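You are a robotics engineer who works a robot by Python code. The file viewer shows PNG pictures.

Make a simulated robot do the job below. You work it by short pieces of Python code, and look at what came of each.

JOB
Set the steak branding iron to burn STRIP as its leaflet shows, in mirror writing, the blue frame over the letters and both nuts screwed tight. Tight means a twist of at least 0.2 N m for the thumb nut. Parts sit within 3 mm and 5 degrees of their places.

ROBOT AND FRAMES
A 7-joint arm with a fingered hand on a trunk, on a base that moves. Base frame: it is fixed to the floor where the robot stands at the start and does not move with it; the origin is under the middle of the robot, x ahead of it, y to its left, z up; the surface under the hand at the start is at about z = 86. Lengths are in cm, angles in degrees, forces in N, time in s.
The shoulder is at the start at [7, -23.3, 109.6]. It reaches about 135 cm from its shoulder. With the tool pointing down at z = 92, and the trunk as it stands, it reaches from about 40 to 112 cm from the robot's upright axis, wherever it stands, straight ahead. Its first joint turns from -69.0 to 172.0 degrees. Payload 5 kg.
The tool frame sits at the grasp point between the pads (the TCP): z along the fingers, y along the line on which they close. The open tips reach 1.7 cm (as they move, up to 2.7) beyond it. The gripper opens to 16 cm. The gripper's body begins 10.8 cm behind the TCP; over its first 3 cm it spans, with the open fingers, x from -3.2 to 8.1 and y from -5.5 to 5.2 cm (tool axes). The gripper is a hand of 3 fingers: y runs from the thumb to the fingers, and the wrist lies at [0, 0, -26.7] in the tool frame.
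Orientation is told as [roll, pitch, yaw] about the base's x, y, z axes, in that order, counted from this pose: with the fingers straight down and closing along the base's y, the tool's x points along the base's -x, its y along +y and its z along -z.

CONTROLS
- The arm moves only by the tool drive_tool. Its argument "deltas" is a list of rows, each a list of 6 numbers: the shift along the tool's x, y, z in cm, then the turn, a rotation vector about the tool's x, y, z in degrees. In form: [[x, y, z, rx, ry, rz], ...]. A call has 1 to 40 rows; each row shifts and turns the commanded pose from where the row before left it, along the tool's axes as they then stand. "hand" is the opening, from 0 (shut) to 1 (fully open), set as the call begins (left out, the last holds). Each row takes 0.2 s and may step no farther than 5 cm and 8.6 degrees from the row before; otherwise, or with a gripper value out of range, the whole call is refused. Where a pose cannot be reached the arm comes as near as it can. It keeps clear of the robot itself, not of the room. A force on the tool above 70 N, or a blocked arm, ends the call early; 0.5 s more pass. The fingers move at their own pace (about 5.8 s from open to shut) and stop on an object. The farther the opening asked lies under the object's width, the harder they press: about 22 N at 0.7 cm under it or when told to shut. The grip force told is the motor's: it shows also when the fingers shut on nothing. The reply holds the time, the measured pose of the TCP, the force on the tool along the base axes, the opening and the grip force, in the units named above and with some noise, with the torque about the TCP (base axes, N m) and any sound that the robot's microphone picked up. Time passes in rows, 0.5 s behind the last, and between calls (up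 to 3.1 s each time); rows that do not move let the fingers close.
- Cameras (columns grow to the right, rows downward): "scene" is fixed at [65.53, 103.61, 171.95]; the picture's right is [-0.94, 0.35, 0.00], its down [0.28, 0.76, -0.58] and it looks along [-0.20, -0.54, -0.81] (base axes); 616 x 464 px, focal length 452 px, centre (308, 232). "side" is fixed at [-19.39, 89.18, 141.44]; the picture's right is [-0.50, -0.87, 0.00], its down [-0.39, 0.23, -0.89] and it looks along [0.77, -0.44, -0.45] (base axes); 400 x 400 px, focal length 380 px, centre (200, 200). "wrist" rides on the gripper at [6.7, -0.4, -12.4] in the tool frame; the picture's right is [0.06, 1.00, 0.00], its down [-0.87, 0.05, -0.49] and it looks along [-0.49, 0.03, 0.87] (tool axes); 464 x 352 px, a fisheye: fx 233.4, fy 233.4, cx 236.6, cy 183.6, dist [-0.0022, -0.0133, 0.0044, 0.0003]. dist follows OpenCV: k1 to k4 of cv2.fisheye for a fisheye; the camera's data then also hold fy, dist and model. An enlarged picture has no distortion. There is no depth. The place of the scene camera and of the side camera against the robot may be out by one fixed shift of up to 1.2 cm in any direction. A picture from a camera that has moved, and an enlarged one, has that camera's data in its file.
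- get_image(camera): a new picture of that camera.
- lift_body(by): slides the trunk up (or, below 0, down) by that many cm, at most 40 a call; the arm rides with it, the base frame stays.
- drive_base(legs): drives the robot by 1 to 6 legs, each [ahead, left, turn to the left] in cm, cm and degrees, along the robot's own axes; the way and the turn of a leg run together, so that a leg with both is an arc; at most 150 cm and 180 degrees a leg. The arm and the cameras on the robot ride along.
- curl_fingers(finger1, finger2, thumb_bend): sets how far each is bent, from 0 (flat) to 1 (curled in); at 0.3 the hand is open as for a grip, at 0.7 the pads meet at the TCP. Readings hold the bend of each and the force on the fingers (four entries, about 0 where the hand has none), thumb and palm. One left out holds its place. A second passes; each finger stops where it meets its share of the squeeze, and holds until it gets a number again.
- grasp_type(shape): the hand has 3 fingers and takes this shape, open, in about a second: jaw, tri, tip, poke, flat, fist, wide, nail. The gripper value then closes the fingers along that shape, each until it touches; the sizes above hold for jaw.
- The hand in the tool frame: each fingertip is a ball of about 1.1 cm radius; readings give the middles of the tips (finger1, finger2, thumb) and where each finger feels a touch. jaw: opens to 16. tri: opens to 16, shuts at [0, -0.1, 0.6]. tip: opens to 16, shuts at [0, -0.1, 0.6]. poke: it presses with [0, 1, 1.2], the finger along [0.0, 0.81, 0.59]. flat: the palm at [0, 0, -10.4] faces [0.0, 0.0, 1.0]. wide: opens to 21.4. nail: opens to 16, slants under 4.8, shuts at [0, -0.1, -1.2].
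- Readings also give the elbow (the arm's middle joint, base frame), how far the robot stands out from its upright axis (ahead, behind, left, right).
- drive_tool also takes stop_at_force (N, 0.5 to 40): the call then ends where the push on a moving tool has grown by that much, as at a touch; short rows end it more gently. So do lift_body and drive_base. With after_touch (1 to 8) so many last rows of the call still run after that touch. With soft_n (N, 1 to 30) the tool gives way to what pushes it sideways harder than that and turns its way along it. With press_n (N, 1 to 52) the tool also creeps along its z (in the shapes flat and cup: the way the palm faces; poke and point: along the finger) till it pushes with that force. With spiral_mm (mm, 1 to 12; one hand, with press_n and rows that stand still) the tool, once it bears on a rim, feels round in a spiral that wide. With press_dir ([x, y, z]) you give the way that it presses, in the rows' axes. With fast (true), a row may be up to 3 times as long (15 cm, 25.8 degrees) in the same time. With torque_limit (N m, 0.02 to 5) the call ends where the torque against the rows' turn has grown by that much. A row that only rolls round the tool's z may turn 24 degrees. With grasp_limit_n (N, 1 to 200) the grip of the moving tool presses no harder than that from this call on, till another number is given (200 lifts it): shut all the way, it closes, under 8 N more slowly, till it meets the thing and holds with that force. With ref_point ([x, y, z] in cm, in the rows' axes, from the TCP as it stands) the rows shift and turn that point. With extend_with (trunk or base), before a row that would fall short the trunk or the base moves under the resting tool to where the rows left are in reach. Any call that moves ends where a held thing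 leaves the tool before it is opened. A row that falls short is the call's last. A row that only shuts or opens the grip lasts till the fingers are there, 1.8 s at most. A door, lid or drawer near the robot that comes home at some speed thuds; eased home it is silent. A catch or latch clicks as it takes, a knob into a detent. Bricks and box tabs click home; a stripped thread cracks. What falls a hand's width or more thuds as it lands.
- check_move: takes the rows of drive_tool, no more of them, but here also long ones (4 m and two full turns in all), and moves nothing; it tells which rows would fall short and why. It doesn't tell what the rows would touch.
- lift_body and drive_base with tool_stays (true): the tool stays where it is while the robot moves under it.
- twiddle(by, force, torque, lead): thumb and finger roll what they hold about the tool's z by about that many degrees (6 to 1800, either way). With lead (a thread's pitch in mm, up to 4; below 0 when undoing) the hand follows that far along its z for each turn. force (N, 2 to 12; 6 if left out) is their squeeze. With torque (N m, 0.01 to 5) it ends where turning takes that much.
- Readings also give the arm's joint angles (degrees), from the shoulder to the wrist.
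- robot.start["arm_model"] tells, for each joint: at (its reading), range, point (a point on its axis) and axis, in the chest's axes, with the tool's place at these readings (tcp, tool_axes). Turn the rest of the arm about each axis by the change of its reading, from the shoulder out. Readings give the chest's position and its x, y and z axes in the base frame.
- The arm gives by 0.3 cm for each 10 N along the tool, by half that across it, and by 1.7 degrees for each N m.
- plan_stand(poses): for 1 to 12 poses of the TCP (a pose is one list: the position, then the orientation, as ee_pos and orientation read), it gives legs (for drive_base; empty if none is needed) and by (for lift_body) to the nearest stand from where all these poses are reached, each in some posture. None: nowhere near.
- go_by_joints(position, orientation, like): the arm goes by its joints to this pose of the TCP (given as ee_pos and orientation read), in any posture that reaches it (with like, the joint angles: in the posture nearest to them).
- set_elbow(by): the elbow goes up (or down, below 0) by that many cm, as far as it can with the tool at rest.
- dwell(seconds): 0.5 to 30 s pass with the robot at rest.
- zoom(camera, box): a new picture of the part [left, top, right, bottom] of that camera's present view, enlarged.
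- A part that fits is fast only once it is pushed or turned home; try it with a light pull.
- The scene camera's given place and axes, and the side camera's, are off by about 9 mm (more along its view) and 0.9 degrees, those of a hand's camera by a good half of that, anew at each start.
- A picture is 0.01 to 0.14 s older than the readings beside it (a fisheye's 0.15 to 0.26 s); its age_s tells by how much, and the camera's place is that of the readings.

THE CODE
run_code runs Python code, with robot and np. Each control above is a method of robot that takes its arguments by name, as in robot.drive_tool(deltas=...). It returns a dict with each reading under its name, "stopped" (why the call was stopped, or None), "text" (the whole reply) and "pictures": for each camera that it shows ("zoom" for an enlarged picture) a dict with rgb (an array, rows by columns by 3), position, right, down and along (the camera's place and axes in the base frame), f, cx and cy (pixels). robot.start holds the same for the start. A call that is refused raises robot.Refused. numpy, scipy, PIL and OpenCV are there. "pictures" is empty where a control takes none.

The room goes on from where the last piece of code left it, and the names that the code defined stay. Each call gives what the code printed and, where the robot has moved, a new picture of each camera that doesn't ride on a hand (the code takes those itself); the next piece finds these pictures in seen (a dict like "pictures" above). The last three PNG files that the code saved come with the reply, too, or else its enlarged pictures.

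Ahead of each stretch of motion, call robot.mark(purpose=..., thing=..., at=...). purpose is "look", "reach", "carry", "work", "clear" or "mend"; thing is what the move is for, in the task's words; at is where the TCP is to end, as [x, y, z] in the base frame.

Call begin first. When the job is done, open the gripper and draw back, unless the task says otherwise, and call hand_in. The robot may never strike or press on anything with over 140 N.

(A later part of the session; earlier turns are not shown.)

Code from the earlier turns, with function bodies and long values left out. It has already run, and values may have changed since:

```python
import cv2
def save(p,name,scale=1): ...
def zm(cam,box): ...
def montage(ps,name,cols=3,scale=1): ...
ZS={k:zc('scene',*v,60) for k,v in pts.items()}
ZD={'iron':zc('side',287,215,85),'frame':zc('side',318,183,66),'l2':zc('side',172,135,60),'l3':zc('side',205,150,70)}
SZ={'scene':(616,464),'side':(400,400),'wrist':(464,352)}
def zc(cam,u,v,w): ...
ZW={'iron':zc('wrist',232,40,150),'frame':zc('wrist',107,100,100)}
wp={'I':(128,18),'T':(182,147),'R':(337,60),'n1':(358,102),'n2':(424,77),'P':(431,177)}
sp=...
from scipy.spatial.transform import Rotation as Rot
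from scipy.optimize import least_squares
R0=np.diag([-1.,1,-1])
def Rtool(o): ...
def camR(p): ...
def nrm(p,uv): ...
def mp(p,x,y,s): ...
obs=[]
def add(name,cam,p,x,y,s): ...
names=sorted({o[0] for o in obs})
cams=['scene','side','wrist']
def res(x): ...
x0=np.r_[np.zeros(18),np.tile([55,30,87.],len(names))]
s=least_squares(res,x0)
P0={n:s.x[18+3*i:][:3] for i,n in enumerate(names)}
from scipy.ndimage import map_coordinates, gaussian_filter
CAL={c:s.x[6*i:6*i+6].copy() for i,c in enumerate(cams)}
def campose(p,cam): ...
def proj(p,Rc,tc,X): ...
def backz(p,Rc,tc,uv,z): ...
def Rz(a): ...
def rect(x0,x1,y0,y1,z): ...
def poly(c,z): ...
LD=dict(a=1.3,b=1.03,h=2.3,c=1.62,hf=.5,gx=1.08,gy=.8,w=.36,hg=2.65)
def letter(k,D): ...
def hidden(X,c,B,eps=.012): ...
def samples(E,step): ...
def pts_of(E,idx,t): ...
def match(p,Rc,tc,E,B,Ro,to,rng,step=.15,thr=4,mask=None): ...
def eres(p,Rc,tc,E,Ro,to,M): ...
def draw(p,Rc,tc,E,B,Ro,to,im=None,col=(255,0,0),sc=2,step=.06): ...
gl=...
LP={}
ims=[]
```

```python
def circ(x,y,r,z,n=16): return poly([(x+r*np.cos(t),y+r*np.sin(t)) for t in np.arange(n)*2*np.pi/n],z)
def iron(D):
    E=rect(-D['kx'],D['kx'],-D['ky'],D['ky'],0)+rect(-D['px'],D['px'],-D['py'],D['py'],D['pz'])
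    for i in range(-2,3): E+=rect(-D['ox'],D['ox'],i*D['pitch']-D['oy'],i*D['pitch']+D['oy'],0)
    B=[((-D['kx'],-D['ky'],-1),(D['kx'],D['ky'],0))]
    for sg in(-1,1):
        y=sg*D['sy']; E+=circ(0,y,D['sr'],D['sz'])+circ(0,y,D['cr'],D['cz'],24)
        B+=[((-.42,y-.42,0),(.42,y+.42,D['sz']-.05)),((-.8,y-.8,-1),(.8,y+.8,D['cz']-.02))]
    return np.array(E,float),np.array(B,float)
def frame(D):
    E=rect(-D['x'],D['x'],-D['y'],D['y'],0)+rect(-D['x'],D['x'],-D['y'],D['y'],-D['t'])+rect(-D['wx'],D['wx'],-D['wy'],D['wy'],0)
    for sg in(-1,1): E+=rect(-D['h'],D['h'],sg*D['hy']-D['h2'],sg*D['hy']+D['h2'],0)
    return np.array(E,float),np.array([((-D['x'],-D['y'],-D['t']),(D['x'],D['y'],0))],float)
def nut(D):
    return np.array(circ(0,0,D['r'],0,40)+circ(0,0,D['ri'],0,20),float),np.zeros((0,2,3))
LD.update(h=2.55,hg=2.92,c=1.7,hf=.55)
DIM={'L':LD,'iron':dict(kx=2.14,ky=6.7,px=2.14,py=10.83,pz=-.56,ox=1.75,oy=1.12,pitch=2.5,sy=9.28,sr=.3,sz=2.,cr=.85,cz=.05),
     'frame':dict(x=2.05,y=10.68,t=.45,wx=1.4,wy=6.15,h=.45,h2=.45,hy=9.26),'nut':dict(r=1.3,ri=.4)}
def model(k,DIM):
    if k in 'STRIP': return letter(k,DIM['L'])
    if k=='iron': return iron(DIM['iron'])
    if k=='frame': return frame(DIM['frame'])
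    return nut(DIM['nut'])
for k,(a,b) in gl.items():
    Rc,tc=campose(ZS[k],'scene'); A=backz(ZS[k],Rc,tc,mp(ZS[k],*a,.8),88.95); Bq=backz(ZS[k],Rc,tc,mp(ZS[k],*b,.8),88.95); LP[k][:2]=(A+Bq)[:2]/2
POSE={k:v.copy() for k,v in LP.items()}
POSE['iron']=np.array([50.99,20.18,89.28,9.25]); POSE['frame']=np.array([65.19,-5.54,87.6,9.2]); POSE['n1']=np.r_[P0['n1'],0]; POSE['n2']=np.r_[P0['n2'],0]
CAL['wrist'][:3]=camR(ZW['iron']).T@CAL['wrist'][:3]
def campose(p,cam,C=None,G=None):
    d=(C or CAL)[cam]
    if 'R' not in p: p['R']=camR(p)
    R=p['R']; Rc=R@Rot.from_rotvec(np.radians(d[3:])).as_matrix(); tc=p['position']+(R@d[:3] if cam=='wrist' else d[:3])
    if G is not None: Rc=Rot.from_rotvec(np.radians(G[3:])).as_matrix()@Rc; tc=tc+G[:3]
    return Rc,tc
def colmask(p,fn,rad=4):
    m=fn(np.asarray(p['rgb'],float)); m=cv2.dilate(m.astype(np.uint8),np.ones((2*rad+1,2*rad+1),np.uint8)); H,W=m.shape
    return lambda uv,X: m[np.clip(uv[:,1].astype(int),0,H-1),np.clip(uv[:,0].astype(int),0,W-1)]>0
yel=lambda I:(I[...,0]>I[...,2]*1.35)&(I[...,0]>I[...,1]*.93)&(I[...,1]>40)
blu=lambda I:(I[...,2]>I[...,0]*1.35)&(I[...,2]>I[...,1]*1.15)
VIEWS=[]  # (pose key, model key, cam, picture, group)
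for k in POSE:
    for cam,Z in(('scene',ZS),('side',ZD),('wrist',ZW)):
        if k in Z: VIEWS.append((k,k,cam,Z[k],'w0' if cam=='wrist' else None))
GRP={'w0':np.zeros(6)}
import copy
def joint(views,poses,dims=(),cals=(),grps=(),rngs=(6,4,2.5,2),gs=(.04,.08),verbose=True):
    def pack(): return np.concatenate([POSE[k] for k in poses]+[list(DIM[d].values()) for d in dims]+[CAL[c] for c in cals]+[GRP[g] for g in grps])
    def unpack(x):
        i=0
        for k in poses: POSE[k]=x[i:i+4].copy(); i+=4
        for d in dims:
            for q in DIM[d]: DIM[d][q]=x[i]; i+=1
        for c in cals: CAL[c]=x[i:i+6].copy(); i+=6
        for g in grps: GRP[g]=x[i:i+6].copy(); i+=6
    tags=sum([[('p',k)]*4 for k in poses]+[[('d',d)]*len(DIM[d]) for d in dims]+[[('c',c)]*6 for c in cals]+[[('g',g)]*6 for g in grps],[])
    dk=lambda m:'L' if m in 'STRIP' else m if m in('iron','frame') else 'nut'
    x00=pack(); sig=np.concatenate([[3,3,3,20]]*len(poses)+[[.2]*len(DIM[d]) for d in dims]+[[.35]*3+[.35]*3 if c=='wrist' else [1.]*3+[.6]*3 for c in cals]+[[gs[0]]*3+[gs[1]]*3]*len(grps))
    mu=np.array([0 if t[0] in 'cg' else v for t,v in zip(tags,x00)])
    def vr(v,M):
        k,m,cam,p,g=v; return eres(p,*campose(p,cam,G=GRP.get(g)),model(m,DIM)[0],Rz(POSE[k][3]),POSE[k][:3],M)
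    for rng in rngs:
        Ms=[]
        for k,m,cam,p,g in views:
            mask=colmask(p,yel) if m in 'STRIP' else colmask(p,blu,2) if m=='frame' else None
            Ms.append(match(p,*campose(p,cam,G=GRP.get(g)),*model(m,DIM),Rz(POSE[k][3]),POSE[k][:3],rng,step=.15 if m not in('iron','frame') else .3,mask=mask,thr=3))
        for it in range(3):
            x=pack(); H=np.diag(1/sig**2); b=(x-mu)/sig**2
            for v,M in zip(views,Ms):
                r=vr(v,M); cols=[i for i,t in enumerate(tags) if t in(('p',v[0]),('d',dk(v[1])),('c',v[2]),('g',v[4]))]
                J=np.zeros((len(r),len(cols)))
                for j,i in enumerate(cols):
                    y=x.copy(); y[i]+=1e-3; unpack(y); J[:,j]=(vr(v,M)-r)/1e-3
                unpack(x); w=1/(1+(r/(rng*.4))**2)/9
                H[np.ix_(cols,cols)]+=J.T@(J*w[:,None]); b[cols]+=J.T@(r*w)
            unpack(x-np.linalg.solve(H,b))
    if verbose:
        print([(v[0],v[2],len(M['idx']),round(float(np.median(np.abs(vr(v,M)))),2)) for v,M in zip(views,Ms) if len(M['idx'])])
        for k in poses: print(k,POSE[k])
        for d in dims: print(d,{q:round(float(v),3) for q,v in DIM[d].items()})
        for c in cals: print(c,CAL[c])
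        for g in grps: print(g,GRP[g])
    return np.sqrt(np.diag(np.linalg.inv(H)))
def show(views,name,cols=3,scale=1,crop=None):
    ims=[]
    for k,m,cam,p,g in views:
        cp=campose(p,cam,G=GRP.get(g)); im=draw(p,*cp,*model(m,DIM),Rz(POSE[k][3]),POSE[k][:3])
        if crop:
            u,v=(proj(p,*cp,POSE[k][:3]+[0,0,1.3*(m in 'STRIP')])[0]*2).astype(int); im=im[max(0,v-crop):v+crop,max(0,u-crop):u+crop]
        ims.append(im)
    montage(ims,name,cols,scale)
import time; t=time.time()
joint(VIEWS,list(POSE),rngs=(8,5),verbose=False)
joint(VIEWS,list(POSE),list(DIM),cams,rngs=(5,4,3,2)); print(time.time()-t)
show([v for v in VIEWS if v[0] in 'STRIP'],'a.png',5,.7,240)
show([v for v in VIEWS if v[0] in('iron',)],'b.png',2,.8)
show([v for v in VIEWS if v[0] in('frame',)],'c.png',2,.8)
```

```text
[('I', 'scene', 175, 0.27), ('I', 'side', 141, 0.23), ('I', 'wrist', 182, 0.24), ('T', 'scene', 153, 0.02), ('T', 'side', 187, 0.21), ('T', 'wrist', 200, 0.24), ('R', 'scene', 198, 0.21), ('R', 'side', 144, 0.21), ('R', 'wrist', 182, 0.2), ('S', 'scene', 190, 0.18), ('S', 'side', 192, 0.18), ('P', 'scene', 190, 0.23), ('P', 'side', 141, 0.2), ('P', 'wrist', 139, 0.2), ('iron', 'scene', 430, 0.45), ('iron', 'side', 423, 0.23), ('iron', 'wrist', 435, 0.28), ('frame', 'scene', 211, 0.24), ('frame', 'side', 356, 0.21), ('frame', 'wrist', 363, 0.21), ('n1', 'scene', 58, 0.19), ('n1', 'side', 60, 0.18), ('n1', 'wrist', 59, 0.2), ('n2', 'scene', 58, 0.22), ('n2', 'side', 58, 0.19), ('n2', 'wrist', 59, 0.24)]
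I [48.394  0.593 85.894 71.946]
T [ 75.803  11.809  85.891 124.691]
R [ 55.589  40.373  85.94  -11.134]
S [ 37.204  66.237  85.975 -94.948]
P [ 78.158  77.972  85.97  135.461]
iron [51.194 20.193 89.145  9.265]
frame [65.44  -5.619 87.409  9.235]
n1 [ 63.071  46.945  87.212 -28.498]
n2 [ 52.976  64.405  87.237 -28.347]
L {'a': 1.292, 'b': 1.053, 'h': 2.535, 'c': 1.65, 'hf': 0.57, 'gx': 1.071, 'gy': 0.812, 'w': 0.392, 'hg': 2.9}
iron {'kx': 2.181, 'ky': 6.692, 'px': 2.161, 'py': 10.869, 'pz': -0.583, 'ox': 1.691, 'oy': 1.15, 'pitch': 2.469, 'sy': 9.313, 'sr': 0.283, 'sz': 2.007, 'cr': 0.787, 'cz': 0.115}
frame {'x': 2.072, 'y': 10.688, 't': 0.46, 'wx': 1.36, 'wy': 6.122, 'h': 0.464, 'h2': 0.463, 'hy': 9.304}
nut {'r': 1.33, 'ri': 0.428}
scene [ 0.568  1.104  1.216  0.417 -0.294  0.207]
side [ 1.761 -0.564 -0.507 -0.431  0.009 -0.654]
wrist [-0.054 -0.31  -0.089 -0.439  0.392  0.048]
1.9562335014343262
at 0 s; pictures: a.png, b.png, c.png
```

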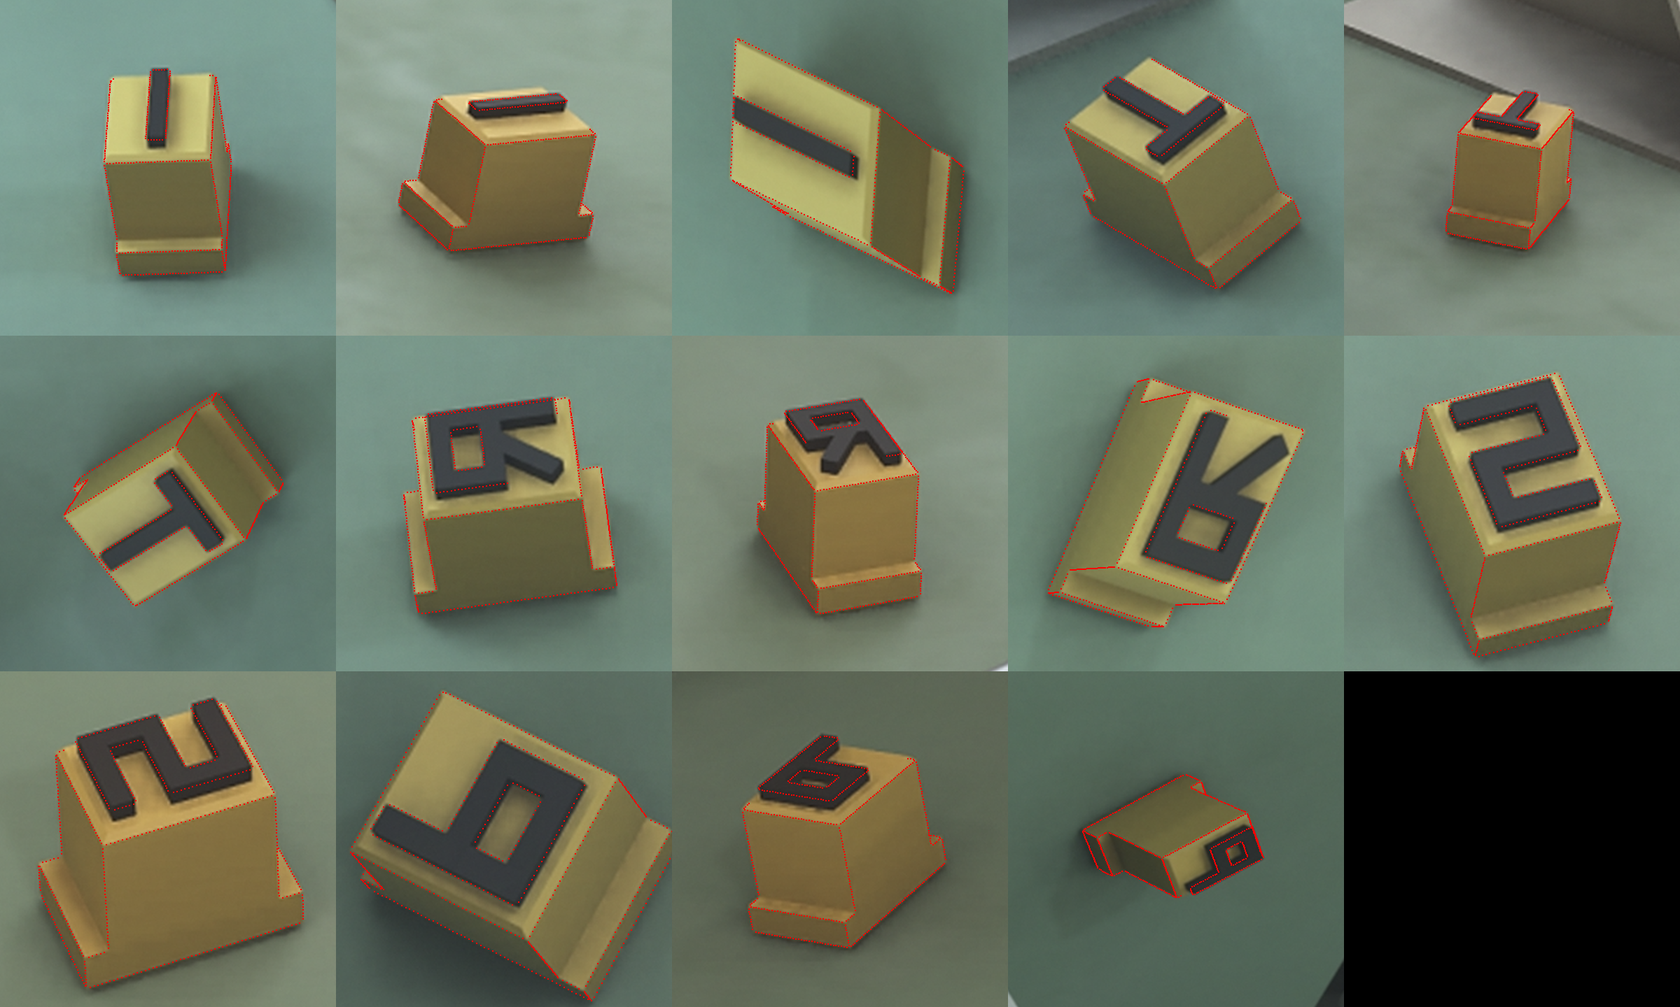

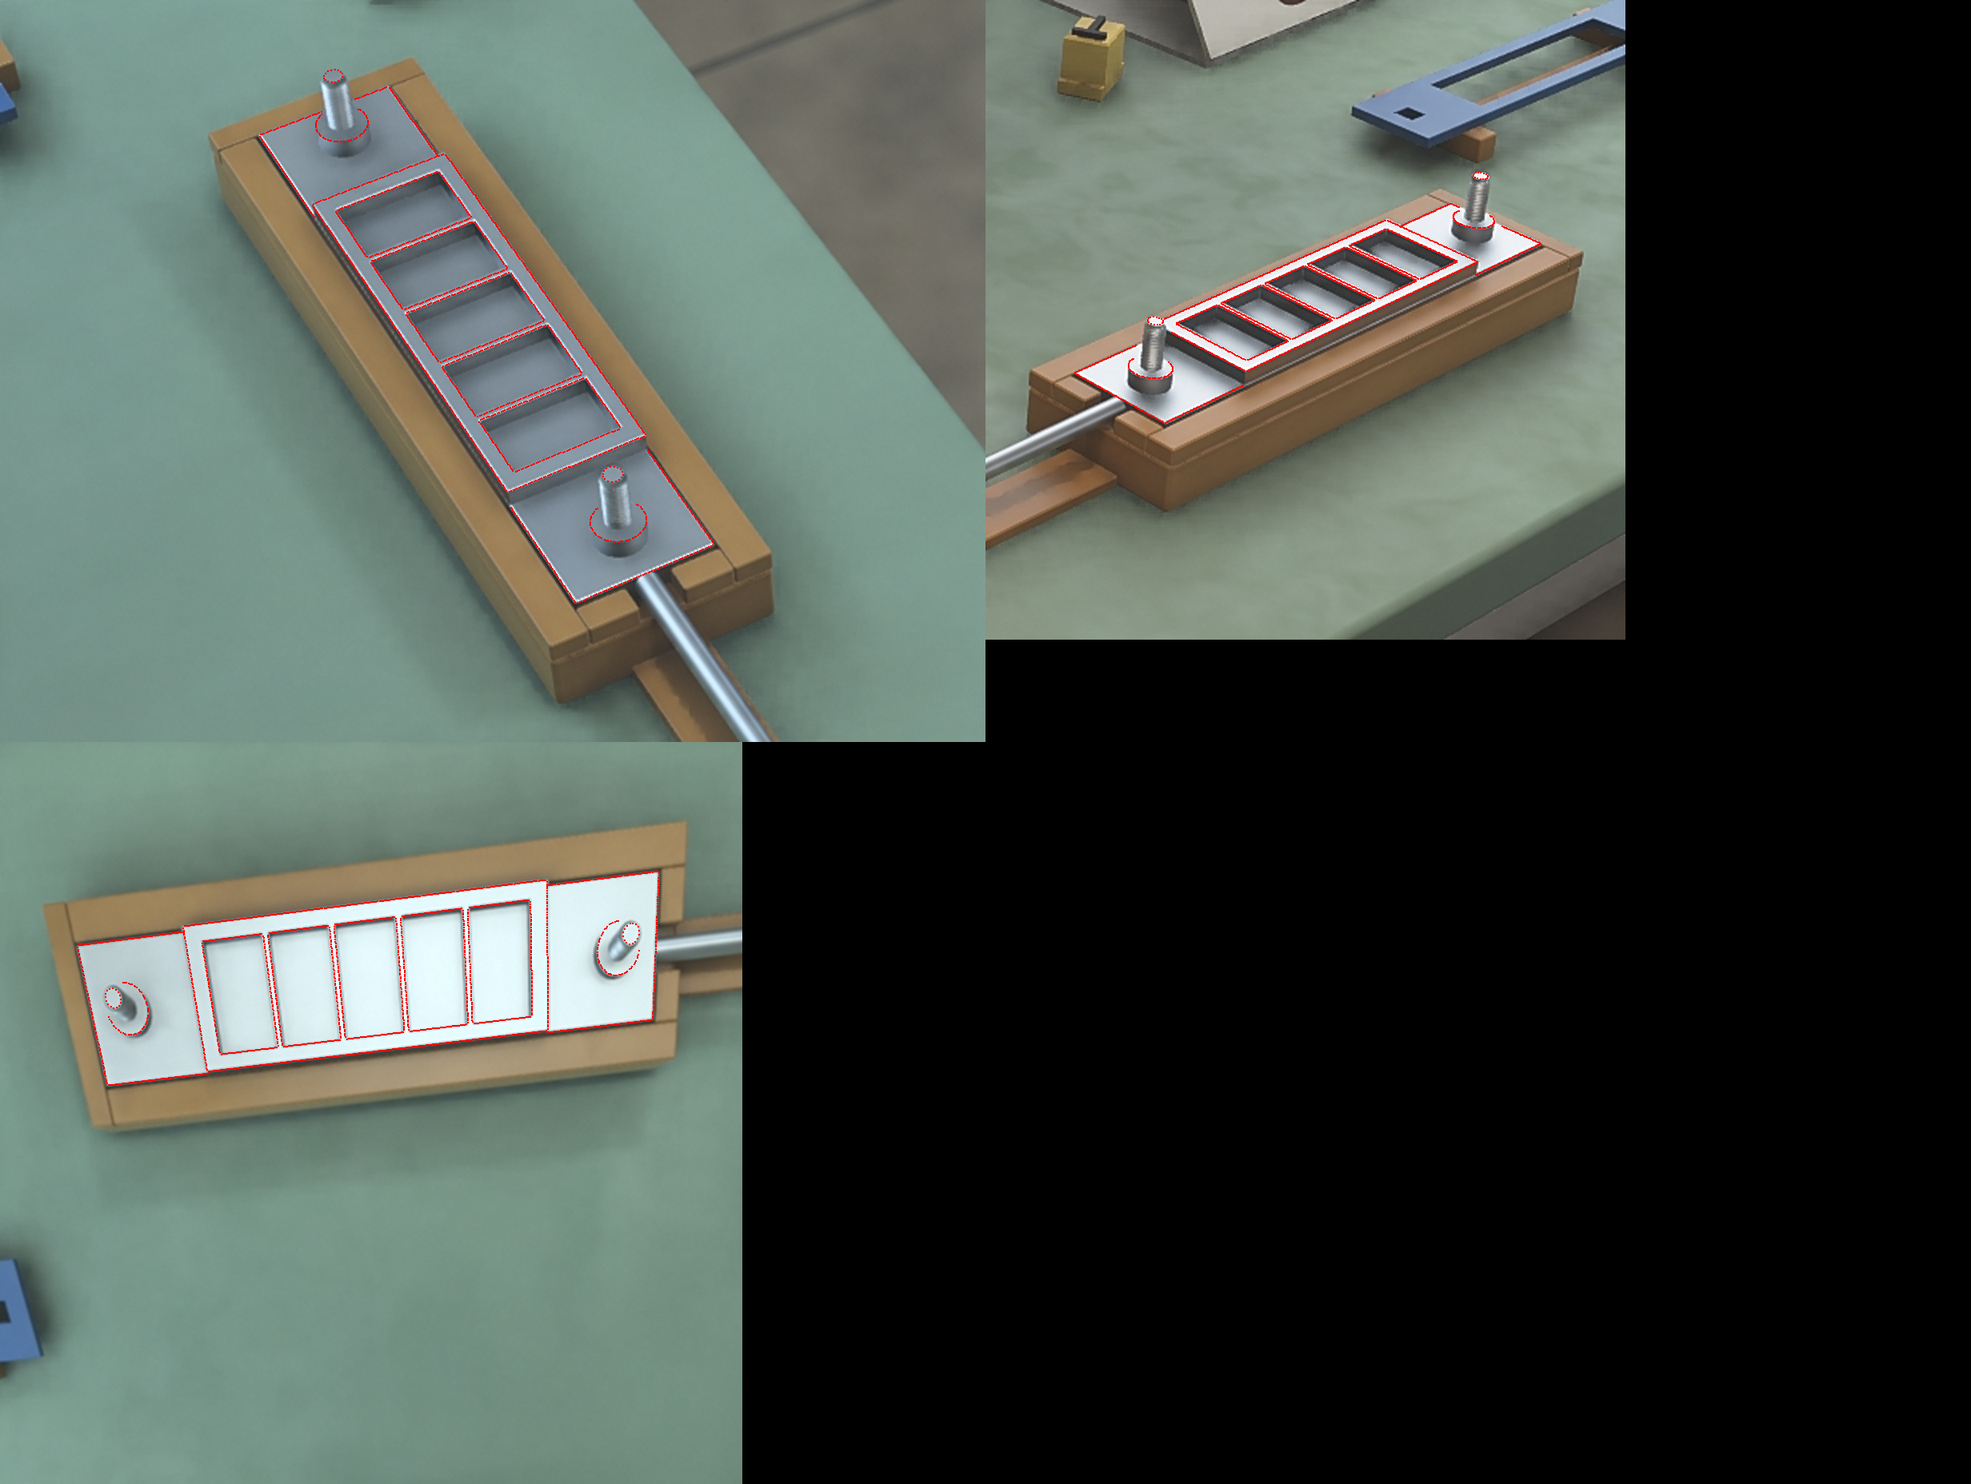

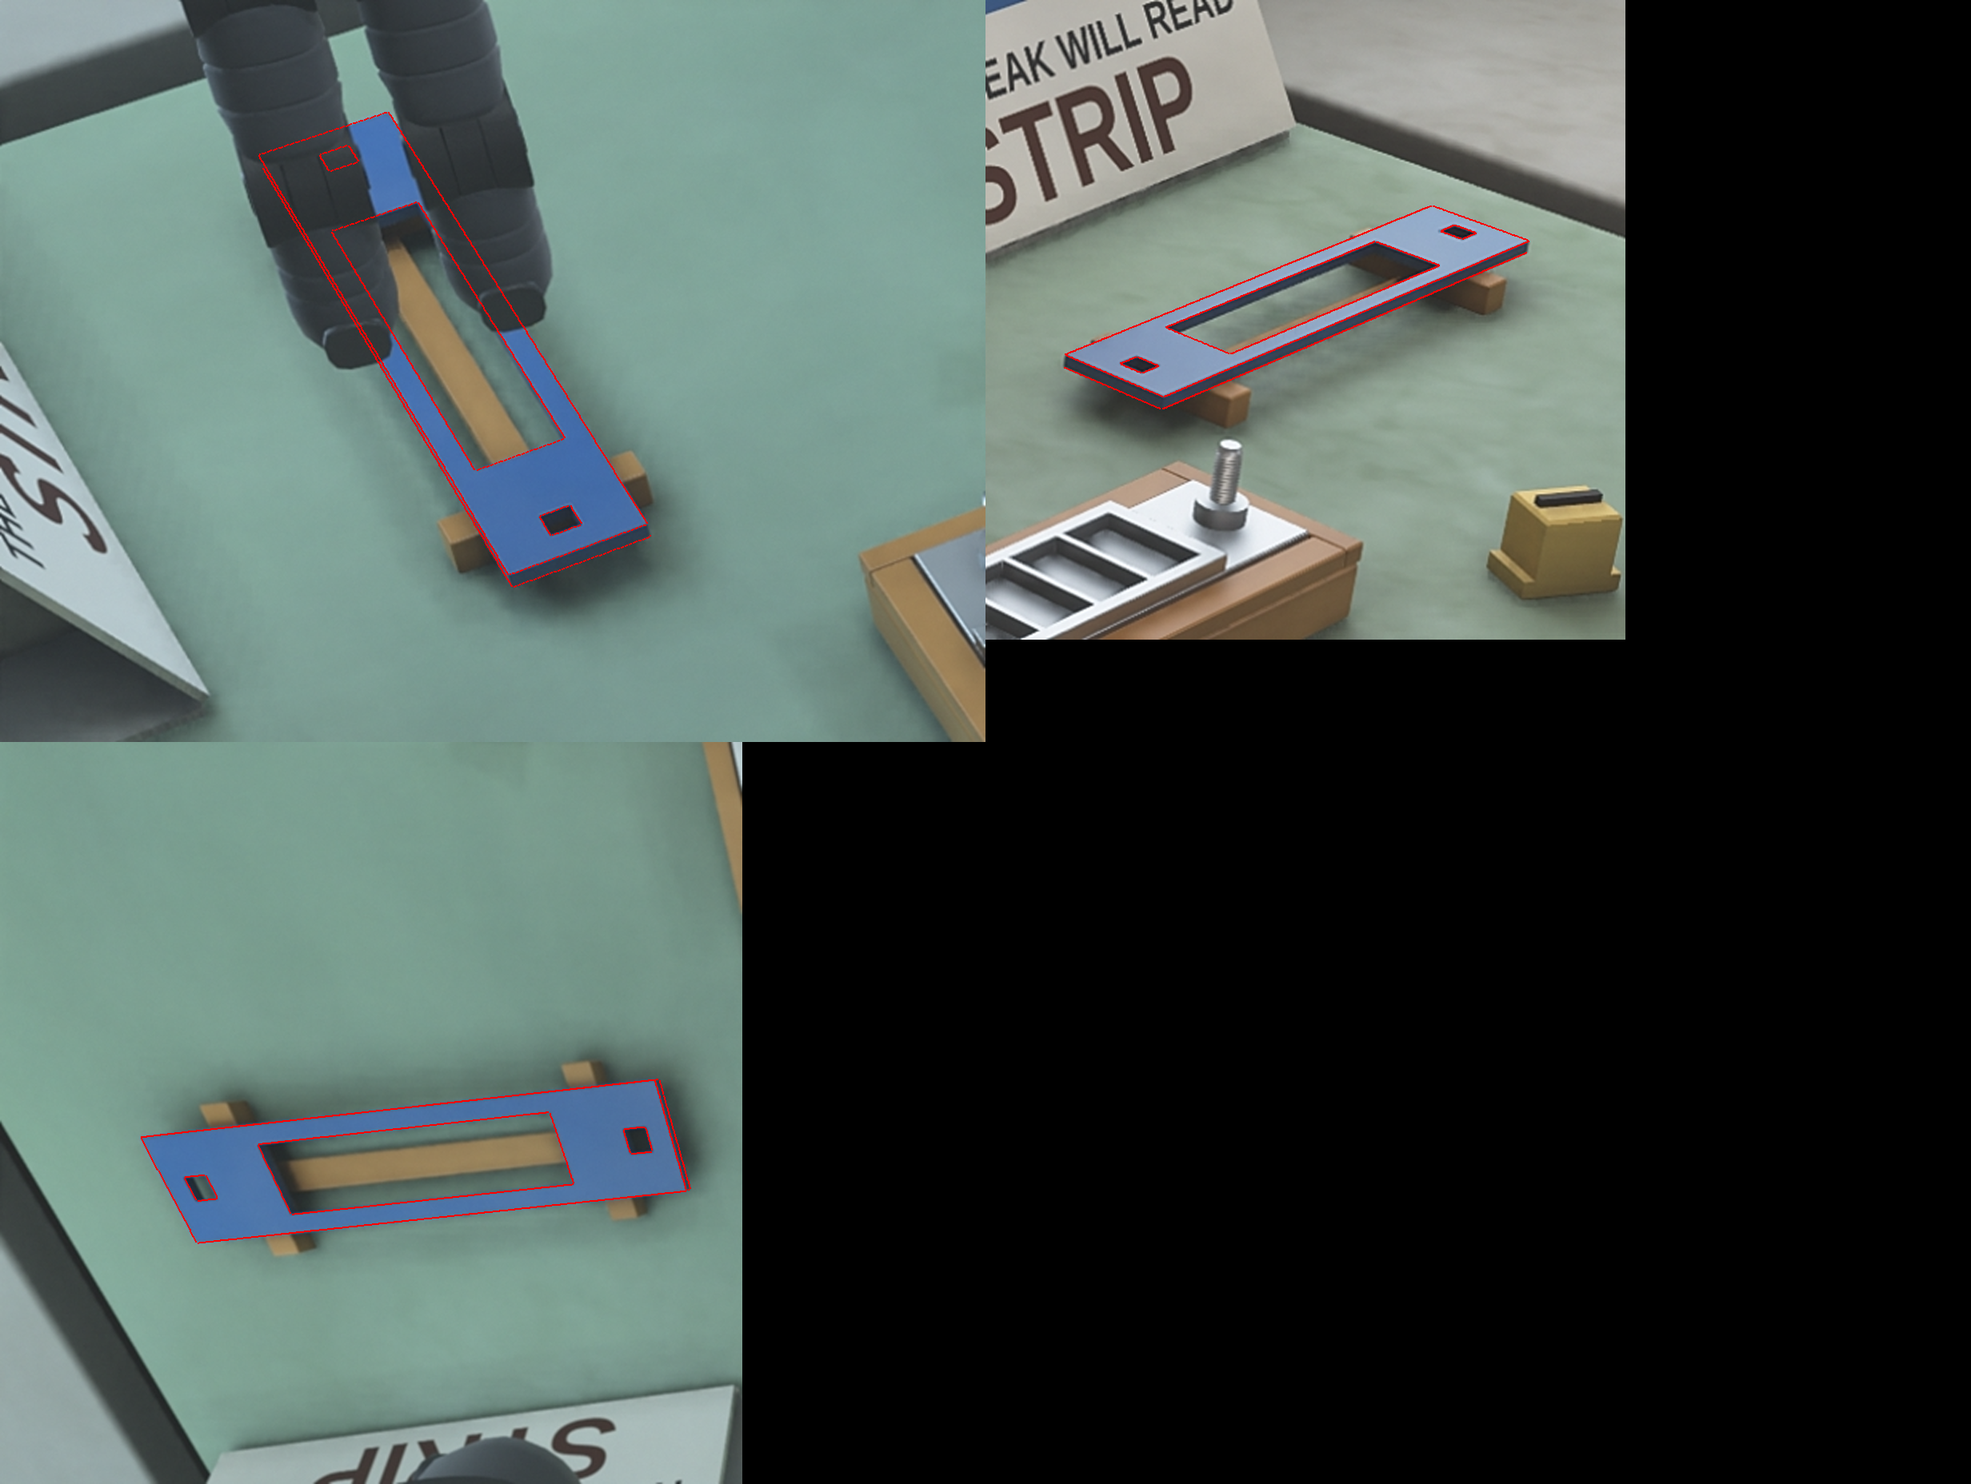

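```python
ps=robot.start['pictures']['scene']; pd=robot.start['pictures']['side']
for n,uv in dict(c1=(224,67),c2=(437,345),L1=(215,317),L2=(128,360),l1=(154,151),l2=(110,171)).items(): print(n,backz(ps,*campose(ps,'scene'),uv,86))
def tri(items):
    A=np.zeros((3,3));b=np.zeros(3)
    for p,cam,uv in items:
        Rc,tc=campose(p,cam); d=Rc@np.r_[nrm(p,uv),1]; d/=np.linalg.norm(d); M=np.eye(3)-np.outer(d,d); A+=M;b+=M@tc
    return np.linalg.solve(A,b)
for n,a,b in [('bigTL',(97,290),(99.5,120.5)),('bigTR',(45,132),(214.5,101)),('smallTR',(66,62),(302,114)),('smallTL',(78,93),(257,126))]: print(n,tri([(ps,'scene',a),(pd,'side',b)]))
print('bigBR',backz(pd,*campose(pd,'side'),(241,186),86),'smallBR',backz(pd,*campose(pd,'side'),(317,163),86))
for z in (75,86): print('other table',backz(ps,*campose(ps,'scene'),(485,345),z))
print('cabinet',backz(ps,*campose(ps,'scene'),(540,200),0),backz(ps,*campose(ps,'scene'),(616,260),0))
PA=[[78.2,78,89,0,0,45.5],[78.2,78,98,0,0,45.5],[75.8,11.8,89,0,0,34.7],[55.6,40.4,89,0,0,-101],[48.4,.6,89,0,0,-18],[37.2,66.2,89,0,0,-5],[52,15.3,91,0,0,-80.7],[50.4,25,91,0,0,-80.7],[65.4,-5.6,88,0,0,-80.7],[53,64.4,88,0,0,0],[52.7,11,92,0,0,0]]
print(robot.plan_stand(poses=PA))
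AM=robot.start['arm_model']
def fk(q):
    R=np.eye(3);t=np.zeros(3);P=[]
    for a,pt,ax,qq in zip(AM['at'],AM['point'],AM['axis'],q):
        pt=np.array(pt); P.append(R@pt+t); Ri=Rot.from_rotvec(np.array(ax)/np.linalg.norm(ax)*np.radians(qq-a)).as_matrix()
        t=t+R@(pt-Ri@pt); R=R@Ri
    return R@np.array(AM['tcp'])+t,R@np.array(AM['tool_axes']).T,P
rg=np.array(AM['range']); mid=rg.mean(1); hw=(rg[:,1]-rg[:,0])/2
def ik(pose,base,q0=None):
    Rb=Rz(base[2]); p=Rb.T@(np.array(pose[:3])-[base[0]+.4,base[1],109.45+base[3]]); Rt=Rb.T@Rtool(pose[3:])
    def f(q):
        a,R,_=fk(q); return np.r_[a-p,Rot.from_matrix(R@Rt.T).as_rotvec()*57,.3*((q-mid)/hw)**3]
    s=least_squares(f,np.clip(AM['at'] if q0 is None else q0,rg[:,0]+1,rg[:,1]-1),bounds=(rg[:,0],rg[:,1]),max_nfev=60)
    return s.x,np.linalg.norm(s.fun[:6])
for base in [(0,0,0,0),(-3,30,0,0),(-5,35,9,0),(-5,35,9,20)]:
    print(base)
    for p in PA:
        q,e=ik(p,base); print('  ',p,np.round(q),round(e,2))
```

```text
c1 [ 46.865 -26.216  86.   ]
c2 [30.057 80.907 86.   ]
L1 [70.49  59.115 86.   ]
L2 [88.841 62.093 86.   ]
l1 [74.454  4.674 86.   ]
l2 [86.61   8.092 86.   ]
bigTL [ 85.07   61.851 112.076]
bigTR [ 91.631  20.831 111.813]
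smallTR [ 89.123 -17.437 103.408]
smallTL [ 86.398   4.262 104.692]
bigBR [76.798 18.435 86.   ] smallBR [ 80.032 -19.977  86.   ]
other table [15.349 81.728 75.   ]
other table [21.035 84.304 86.   ]
cabinet [-91.453   9.311   0.   ] [-101.154   50.642    0.   ]
{'stopped': None, 'text': 'legs: [[0.0, 52.5, 0.0]]\nby: 0.0', 'legs': [[0.0, 52.5, 0.0]], 'by': 0.0, 'pictures': {}}
(0, 0, 0, 0)
   [78.2, 78, 89, 0, 0, 45.5] [106. -23. -96.  59. -71.  17.  41.] 30.68
   [78.2, 78, 98, 0, 0, 45.5] [115. -23. -99.  59. -68.  27.  45.] 31.03
   [75.8, 11.8, 89, 0, 0, 34.7] [ 123.    5. -119.   92.  -62.   32.   52.] 0.0
   [55.6, 40.4, 89, 0, 0, -101] [ 114.  -23. -104.   59.  -84.   36.  172.] 16.48
   [48.4, 0.6, 89, 0, 0, -18] [ 128.   20. -109.  135.  -61.   22.  132.] 0.0
   [37.2, 66.2, 89, 0, 0, -5] [122. -23. -93.  92. -61.  27. 129.] 19.23
   [52, 15.3, 91, 0, 0, -80.7] [112.   9. -94. 106. -84.  25. 172.] 10.99
   [50.4, 25, 91, 0, 0, -80.7] [113.  -4. -94.  94. -84.  27. 172.] 12.12
   [65.4, -5.6, 88, 0, 0, -80.7] [ 124.   25. -116.  117.  -67.   22.  170.] 0.0
   [53, 64.4, 88, 0, 0, 0] [111. -23. -93.  78. -73.  20. 105.] 16.24
   [52.7, 11, 92, 0, 0, 0] [ 129.   10. -108.  122.  -60.   27.  113.] 0.0
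(-3, 30, 0, 0)
   [78.2, 78, 89, 0, 0, 45.5] [106. -23. -99.  48. -84.  21.  26.] 8.12
   [78.2, 78, 98, 0, 0, 45.5] [ 114.  -23. -102.   48.  -84.   31.   26.] 8.99
   [75.8, 11.8, 89, 0, 0, 34.7] [ 125.   29. -127.  100.  -67.   27.   32.] 0.0
   [55.6, 40.4, 89, 0, 0, -101] [ 112.   12. -101.   94.  -84.   28.  172.] 17.12
   [48.4, 0.6, 89, 0, 0, -18] [ 137.   55. -125.  138.  -74.   21.   96.] 0.0
   [37.2, 66.2, 89, 0, 0, -5] [127. -17. -98. 107. -60.  28. 134.] 0.0
   [52, 15.3, 91, 0, 0, -80.7] [ 118.   41. -100.  132.  -82.   22.  172.] 0.09
   [50.4, 25, 91, 0, 0, -80.7] [114.  32. -95. 126. -84.  23. 172.] 5.31
   [65.4, -5.6, 88, 0, 0, -80.7] [ 131.   50. -129.  114.  -74.   21.  138.] 0.0
   [53, 64.4, 88, 0, 0, 0] [ 123.  -13. -107.   95.  -61.   30.  111.] 0.0
   [52.7, 11, 92, 0, 0, 0] [ 135.   41. -120.  132.  -69.   25.   87.] 0.0
(-5, 35, 9, 0)
   [78.2, 78, 89, 0, 0, 45.5] [ 116.  -22. -134.   48.  -62.   54.   37.] 0.01
   [78.2, 78, 98, 0, 0, 45.5] [ 125.  -23. -142.   51.  -49.   65.   47.] 0.6
   [75.8, 11.8, 89, 0, 0, 34.7] [ 129.   44. -131.  102.  -72.   24.   27.] 0.0
   [55.6, 40.4, 89, 0, 0, -101] [ 114.   30. -104.  103.  -84.   26.  172.] 16.99
   [48.4, 0.6, 89, 0, 0, -18] [ 152.   70. -139.  138.  -84.   20.   88.] 0.01
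   [37.2, 66.2, 89, 0, 0, -5] [ 126.   -4. -103.  116.  -60.   26.  137.] 0.0
   [52, 15.3, 91, 0, 0, -80.7] [ 138.   52. -124.  136.  -74.   23.  168.] 0.0
   [50.4, 25, 91, 0, 0, -80.7] [ 119.   47. -101.  132.  -84.   23.  172.] 3.67
   [65.4, -5.6, 88, 0, 0, -80.7] [ 139.   65. -136.  113.  -83.   17.  131.] 0.0
   [53, 64.4, 88, 0, 0, 0] [ 123.    1. -112.  104.  -61.   28.  113.] 0.0
   [52.7, 11, 92, 0, 0, 0] [ 141.   56. -128.  134.  -77.   24.   81.] 0.0
(-5, 35, 9, 20)
   [78.2, 78, 89, 0, 0, 45.5] [  98.  -21. -126.   43.  -67.   34.   32.] 0.01
   [78.2, 78, 98, 0, 0, 45.5] [ 107.  -21. -129.   46.  -66.   42.   34.] 0.01
   [75.8, 11.8, 89, 0, 0, 34.7] [ 107.   47. -123.  101.  -69.    8.   26.] 0.0
   [55.6, 40.4, 89, 0, 0, -101] [ 82.  34. -90. 105. -84.  -2. 172.] 15.4
   [48.4, 0.6, 89, 0, 0, -18] [ 109.   75. -120.  136.  -79.   -5.   86.] 0.0
   [37.2, 66.2, 89, 0, 0, -5] [ 106.   -8. -110.  114.  -63.    6.  135.] 0.0
   [52, 15.3, 91, 0, 0, -80.7] [ 112.   54. -123.  135.  -71.   -1.  167.] 0.01
   [50.4, 25, 91, 0, 0, -80.7] [ 92.  48. -97. 132. -84.  -2. 172.] 3.0
   [65.4, -5.6, 88, 0, 0, -80.7] [ 107.   69. -120.  111.  -75.    1.  130.] 0.0
   [53, 64.4, 88, 0, 0, 0] [ 105.   -1. -115.  102.  -62.   10.  111.] 0.0
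   [52.7, 11, 92, 0, 0, 0] [ 115.   59. -124.  134.  -72.    0.   80.] 0.0
at 0 s; pictures: scene, side
```

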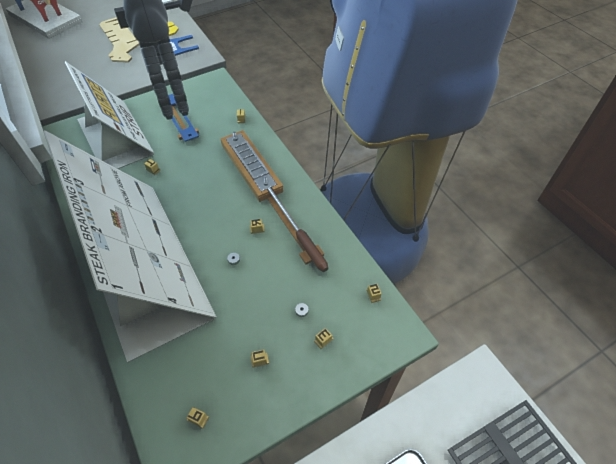

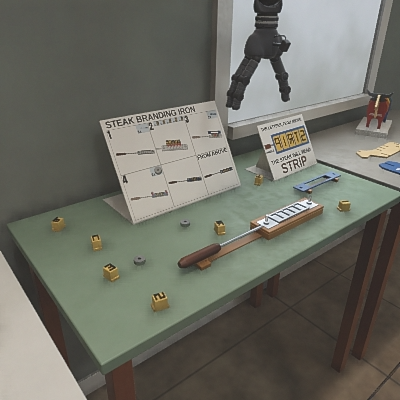

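```python
PB=[[78.2,78,89,0,0,225.5],[78.2,78,96,0,0,225.5],[75.8,11.8,89,0,0,214.7],[55.6,40.4,89,0,0,78.9],[48.4,.6,89,0,0,162],[48.4,.6,96,0,0,162],[37.2,66.2,89,0,0,175],[52,15.3,91,0,0,99.3],[50.4,25,91,0,0,99.3],[65.4,-5.6,88,0,0,99.3],[53,64.4,88,0,0,99],[52.7,11,92,0,0,99]]
def ev(base,pr=False):
    m=99
    for p in PB:
        q,e=ik(p,base,[125,20,-120,100,-65,25,85-p[5]]); mm=np.minimum(q-rg[:,0],rg[:,1]-q).min()-10*e; m=min(m,mm)
        if pr: print('  ',p,np.round(q),round(e,2))
    return m
for y in (30,40,50):
  for cl in (38,42):
    x=46.865-(y+26.2)*.157-cl/.988
    print(y,round(x,1),[(h,round(ev((x,y,h,0)),1)) for h in (0,10,20,30)])
ev((-5,40,12,0),True)
montage([zc('side',262,55,110),zc('scene',155,55,150)],'a.png',2,1.6)
```

```text
30 -0.4 [(0, np.float64(-77.2)), (10, np.float64(-15.5)), (20, np.float64(-66.4)), (30, np.float64(-182.3))]
30 -4.5 [(0, np.float64(-93.7)), (10, np.float64(-29.7)), (20, np.float64(-49.3)), (30, np.float64(-166.9))]
40 -2.0 [(0, np.float64(-13.5)), (10, np.float64(-54.7)), (20, np.float64(-150.2)), (30, np.float64(-248.6))]
40 -6.0 [(0, np.float64(-33.1)), (10, np.float64(-43.1)), (20, np.float64(-147.1)), (30, np.float64(-242.6))]
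50 -3.6 [(0, np.float64(-26.0)), (10, np.float64(-143.1)), (20, np.float64(-246.4)), (30, np.float64(-343.2))]
50 -7.6 [(0, np.float64(-2.9)), (10, np.float64(-125.5)), (20, np.float64(-243.4)), (30, np.float64(-340.7))]
   [78.2, 78, 89, 0, 0, 225.5] [ 119.  -12. -131.   61.  -60.   47. -139.] 0.01
   [78.2, 78, 96, 0, 0, 225.5] [ 124.  -13. -135.   60.  -58.   54. -138.] 0.01
   [75.8, 11.8, 89, 0, 0, 214.7] [ 133.   51. -136.  103.  -74.   23. -158.] 0.0
   [55.6, 40.4, 89, 0, 0, 78.9] [ 129.   33. -119.  127.  -66.   22.   24.] 0.0
   [48.4, 0.6, 89, 0, 0, 162] [ 158.   71. -147.  137.  -84.   19.  -93.] 5.45
   [48.4, 0.6, 96, 0, 0, 162] [ 165.   66. -147.  136.  -84.   27.  -92.] 6.77
   [37.2, 66.2, 89, 0, 0, 175] [ 127.    3. -105.  123.  -58.   24.  -40.] 0.0
   [52, 15.3, 91, 0, 0, 99.3] [ 143.   62. -129.  137.  -80.   23.  -18.] 0.0
   [50.4, 25, 91, 0, 0, 99.3] [ 138.   51. -123.  139.  -73.   24.   -4.] 0.0
   [65.4, -5.6, 88, 0, 0, 99.3] [ 149.   70. -147.  111.  -84.   16.  -55.] 1.1
   [53, 64.4, 88, 0, 0, 99] [ 125.    8. -114.  111.  -60.   26.   16.] 0.0
   [52.7, 11, 92, 0, 0, 99] [ 148.   66. -132.  135.  -84.   23.  -25.] 0.01
at 0 s; pictures: a.png
```

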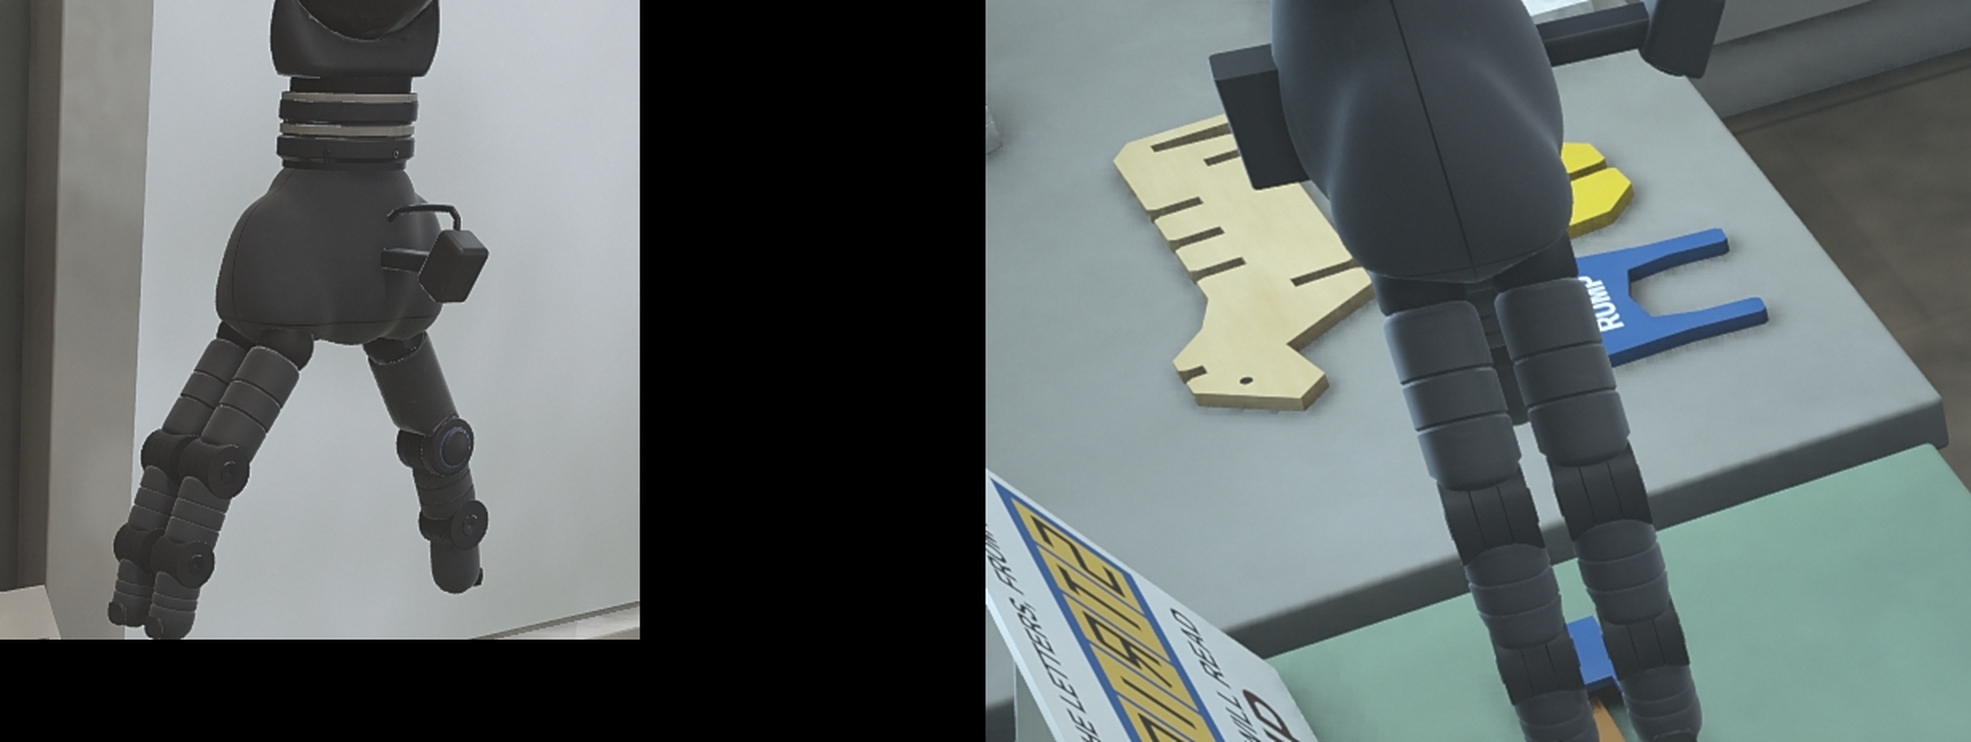

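```python
PB=[[55.6,40.4,89,0,0,78.9],[55.6,40.4,96,0,0,78.9],[48.4,.6,89,0,0,162],[75.8,11.8,89,0,0,214.7],[51,20,91,0,0,99.3]]
ev((0,0,0,0),True)
PB=[[78.2,78,89,0,0,225.5],[78.2,78,95,0,0,225.5],[37.2,66.2,89,0,0,175],[52,15.3,91,0,0,99.3],[50.4,25,91,0,0,99.3],[65.4,-5.6,88,0,0,99.3],[52.7,11,92,0,0,99]]
for y in (42,48,54):
  for cl in (40,45):
    x=46.865-(y+26.2)*.157-cl/.988
    print(y,round(x,1),[(h,dz,round(float(ev((x,y,h,dz))),1)) for h in (-5,0,5,10) for dz in(0,15)])
ST=robot.start
def cur(): return np.array(ST['ee_pos'],float),Rtool(ST['orientation'])
CMD=list(cur())
def rows_for(poses,start=None):
    p,R=start or CMD; rows=[]
    for q,Q in poses:
        rows.append(np.r_[R.T@(q-p),np.degrees(Rot.from_matrix(R.T@Q).as_rotvec())].tolist()); p,R=q,Q
    return rows
def yawof(R): M=R@R0; return np.degrees(np.arctan2(M[1,0],M[0,0]))
print(robot.check_move(deltas=rows_for([(np.array([55.6,40.4,96]),Rtool([0,0,78.9])),(np.array([55.6,40.4,88.5]),Rtool([0,0,78.9])),(np.array([51,20,95]),Rtool([0,0,99])),(np.array([48.4,.6,88.5]),Rtool([0,0,162])),(np.array([75.8,11.8,88.5]),Rtool([0,0,214.7]))]))['text'])
```

```text
[55.6, 40.4, 89, 0, 0, 78.9] [ 125.  -19. -107.   88.  -61.   34.   32.] 0.0
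   [55.6, 40.4, 96, 0, 0, 78.9] [ 131.  -18. -107.   86.  -60.   41.   31.] 0.0
   [48.4, 0.6, 89, 0, 0, 162] [ 128.   20. -110.  135.  -61.   22.  -48.] 0.0
   [75.8, 11.8, 89, 0, 0, 214.7] [ 124.    4. -121.   93.  -60.   32. -127.] 0.0
   [51, 20, 91, 0, 0, 99.3] [ 128.    1. -106.  116.  -59.   28.   18.] 0.0
42 -4.3 [(-5, 0, -42.0), (-5, 15, -31.9), (0, 0, -10.2), (0, 15, -0.5), (5, 0, 1.7), (5, 15, 5.6), (10, 0, -2.3), (10, 15, 2.0)]
42 -9.4 [(-5, 0, -67.5), (-5, 15, -56.6), (0, 0, -36.5), (0, 15, -23.8), (5, 0, -2.4), (5, 15, 1.3), (10, 0, -0.0), (10, 15, 4.9)]
48 -5.3 [(-5, 0, -8.0), (-5, 15, -0.3), (0, 0, 3.6), (0, 15, 5.4), (5, 0, -0.0), (5, 15, 5.2), (10, 0, -28.4), (10, 15, -0.1)]
48 -10.3 [(-5, 0, -35.8), (-5, 15, -23.3), (0, 0, -3.9), (0, 15, 0.9), (5, 0, 2.5), (5, 15, 7.3), (10, 0, -0.1), (10, 15, 2.4)]
54 -6.2 [(-5, 0, 3.2), (-5, 15, 4.8), (0, 0, 2.6), (0, 15, 6.7), (5, 0, -0.1), (5, 15, 1.5), (10, 0, -47.2), (10, 15, -0.1)]
54 -11.3 [(-5, 0, -6.7), (-5, 15, 0.1), (0, 0, 5.0), (0, 15, 7.4), (5, 0, 0.1), (5, 15, 4.4), (10, 0, -21.1), (10, 15, -0.1)]
would fall short: row 1 (row 1: the arm would meet the robot's body; short by 3.0 cm and 8.0 degrees; another posture of the arm reaches the last pose; with extend_with the robot looks for a place from which the rows are in reach)
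fingertips at the last pose, as now bent (base frame): [[82.1, 5.3, 88.0], [79.6, 3.6, 88.0], [70.5, 19.4, 88.2]]
at 0 s; pictures: scene, side
```

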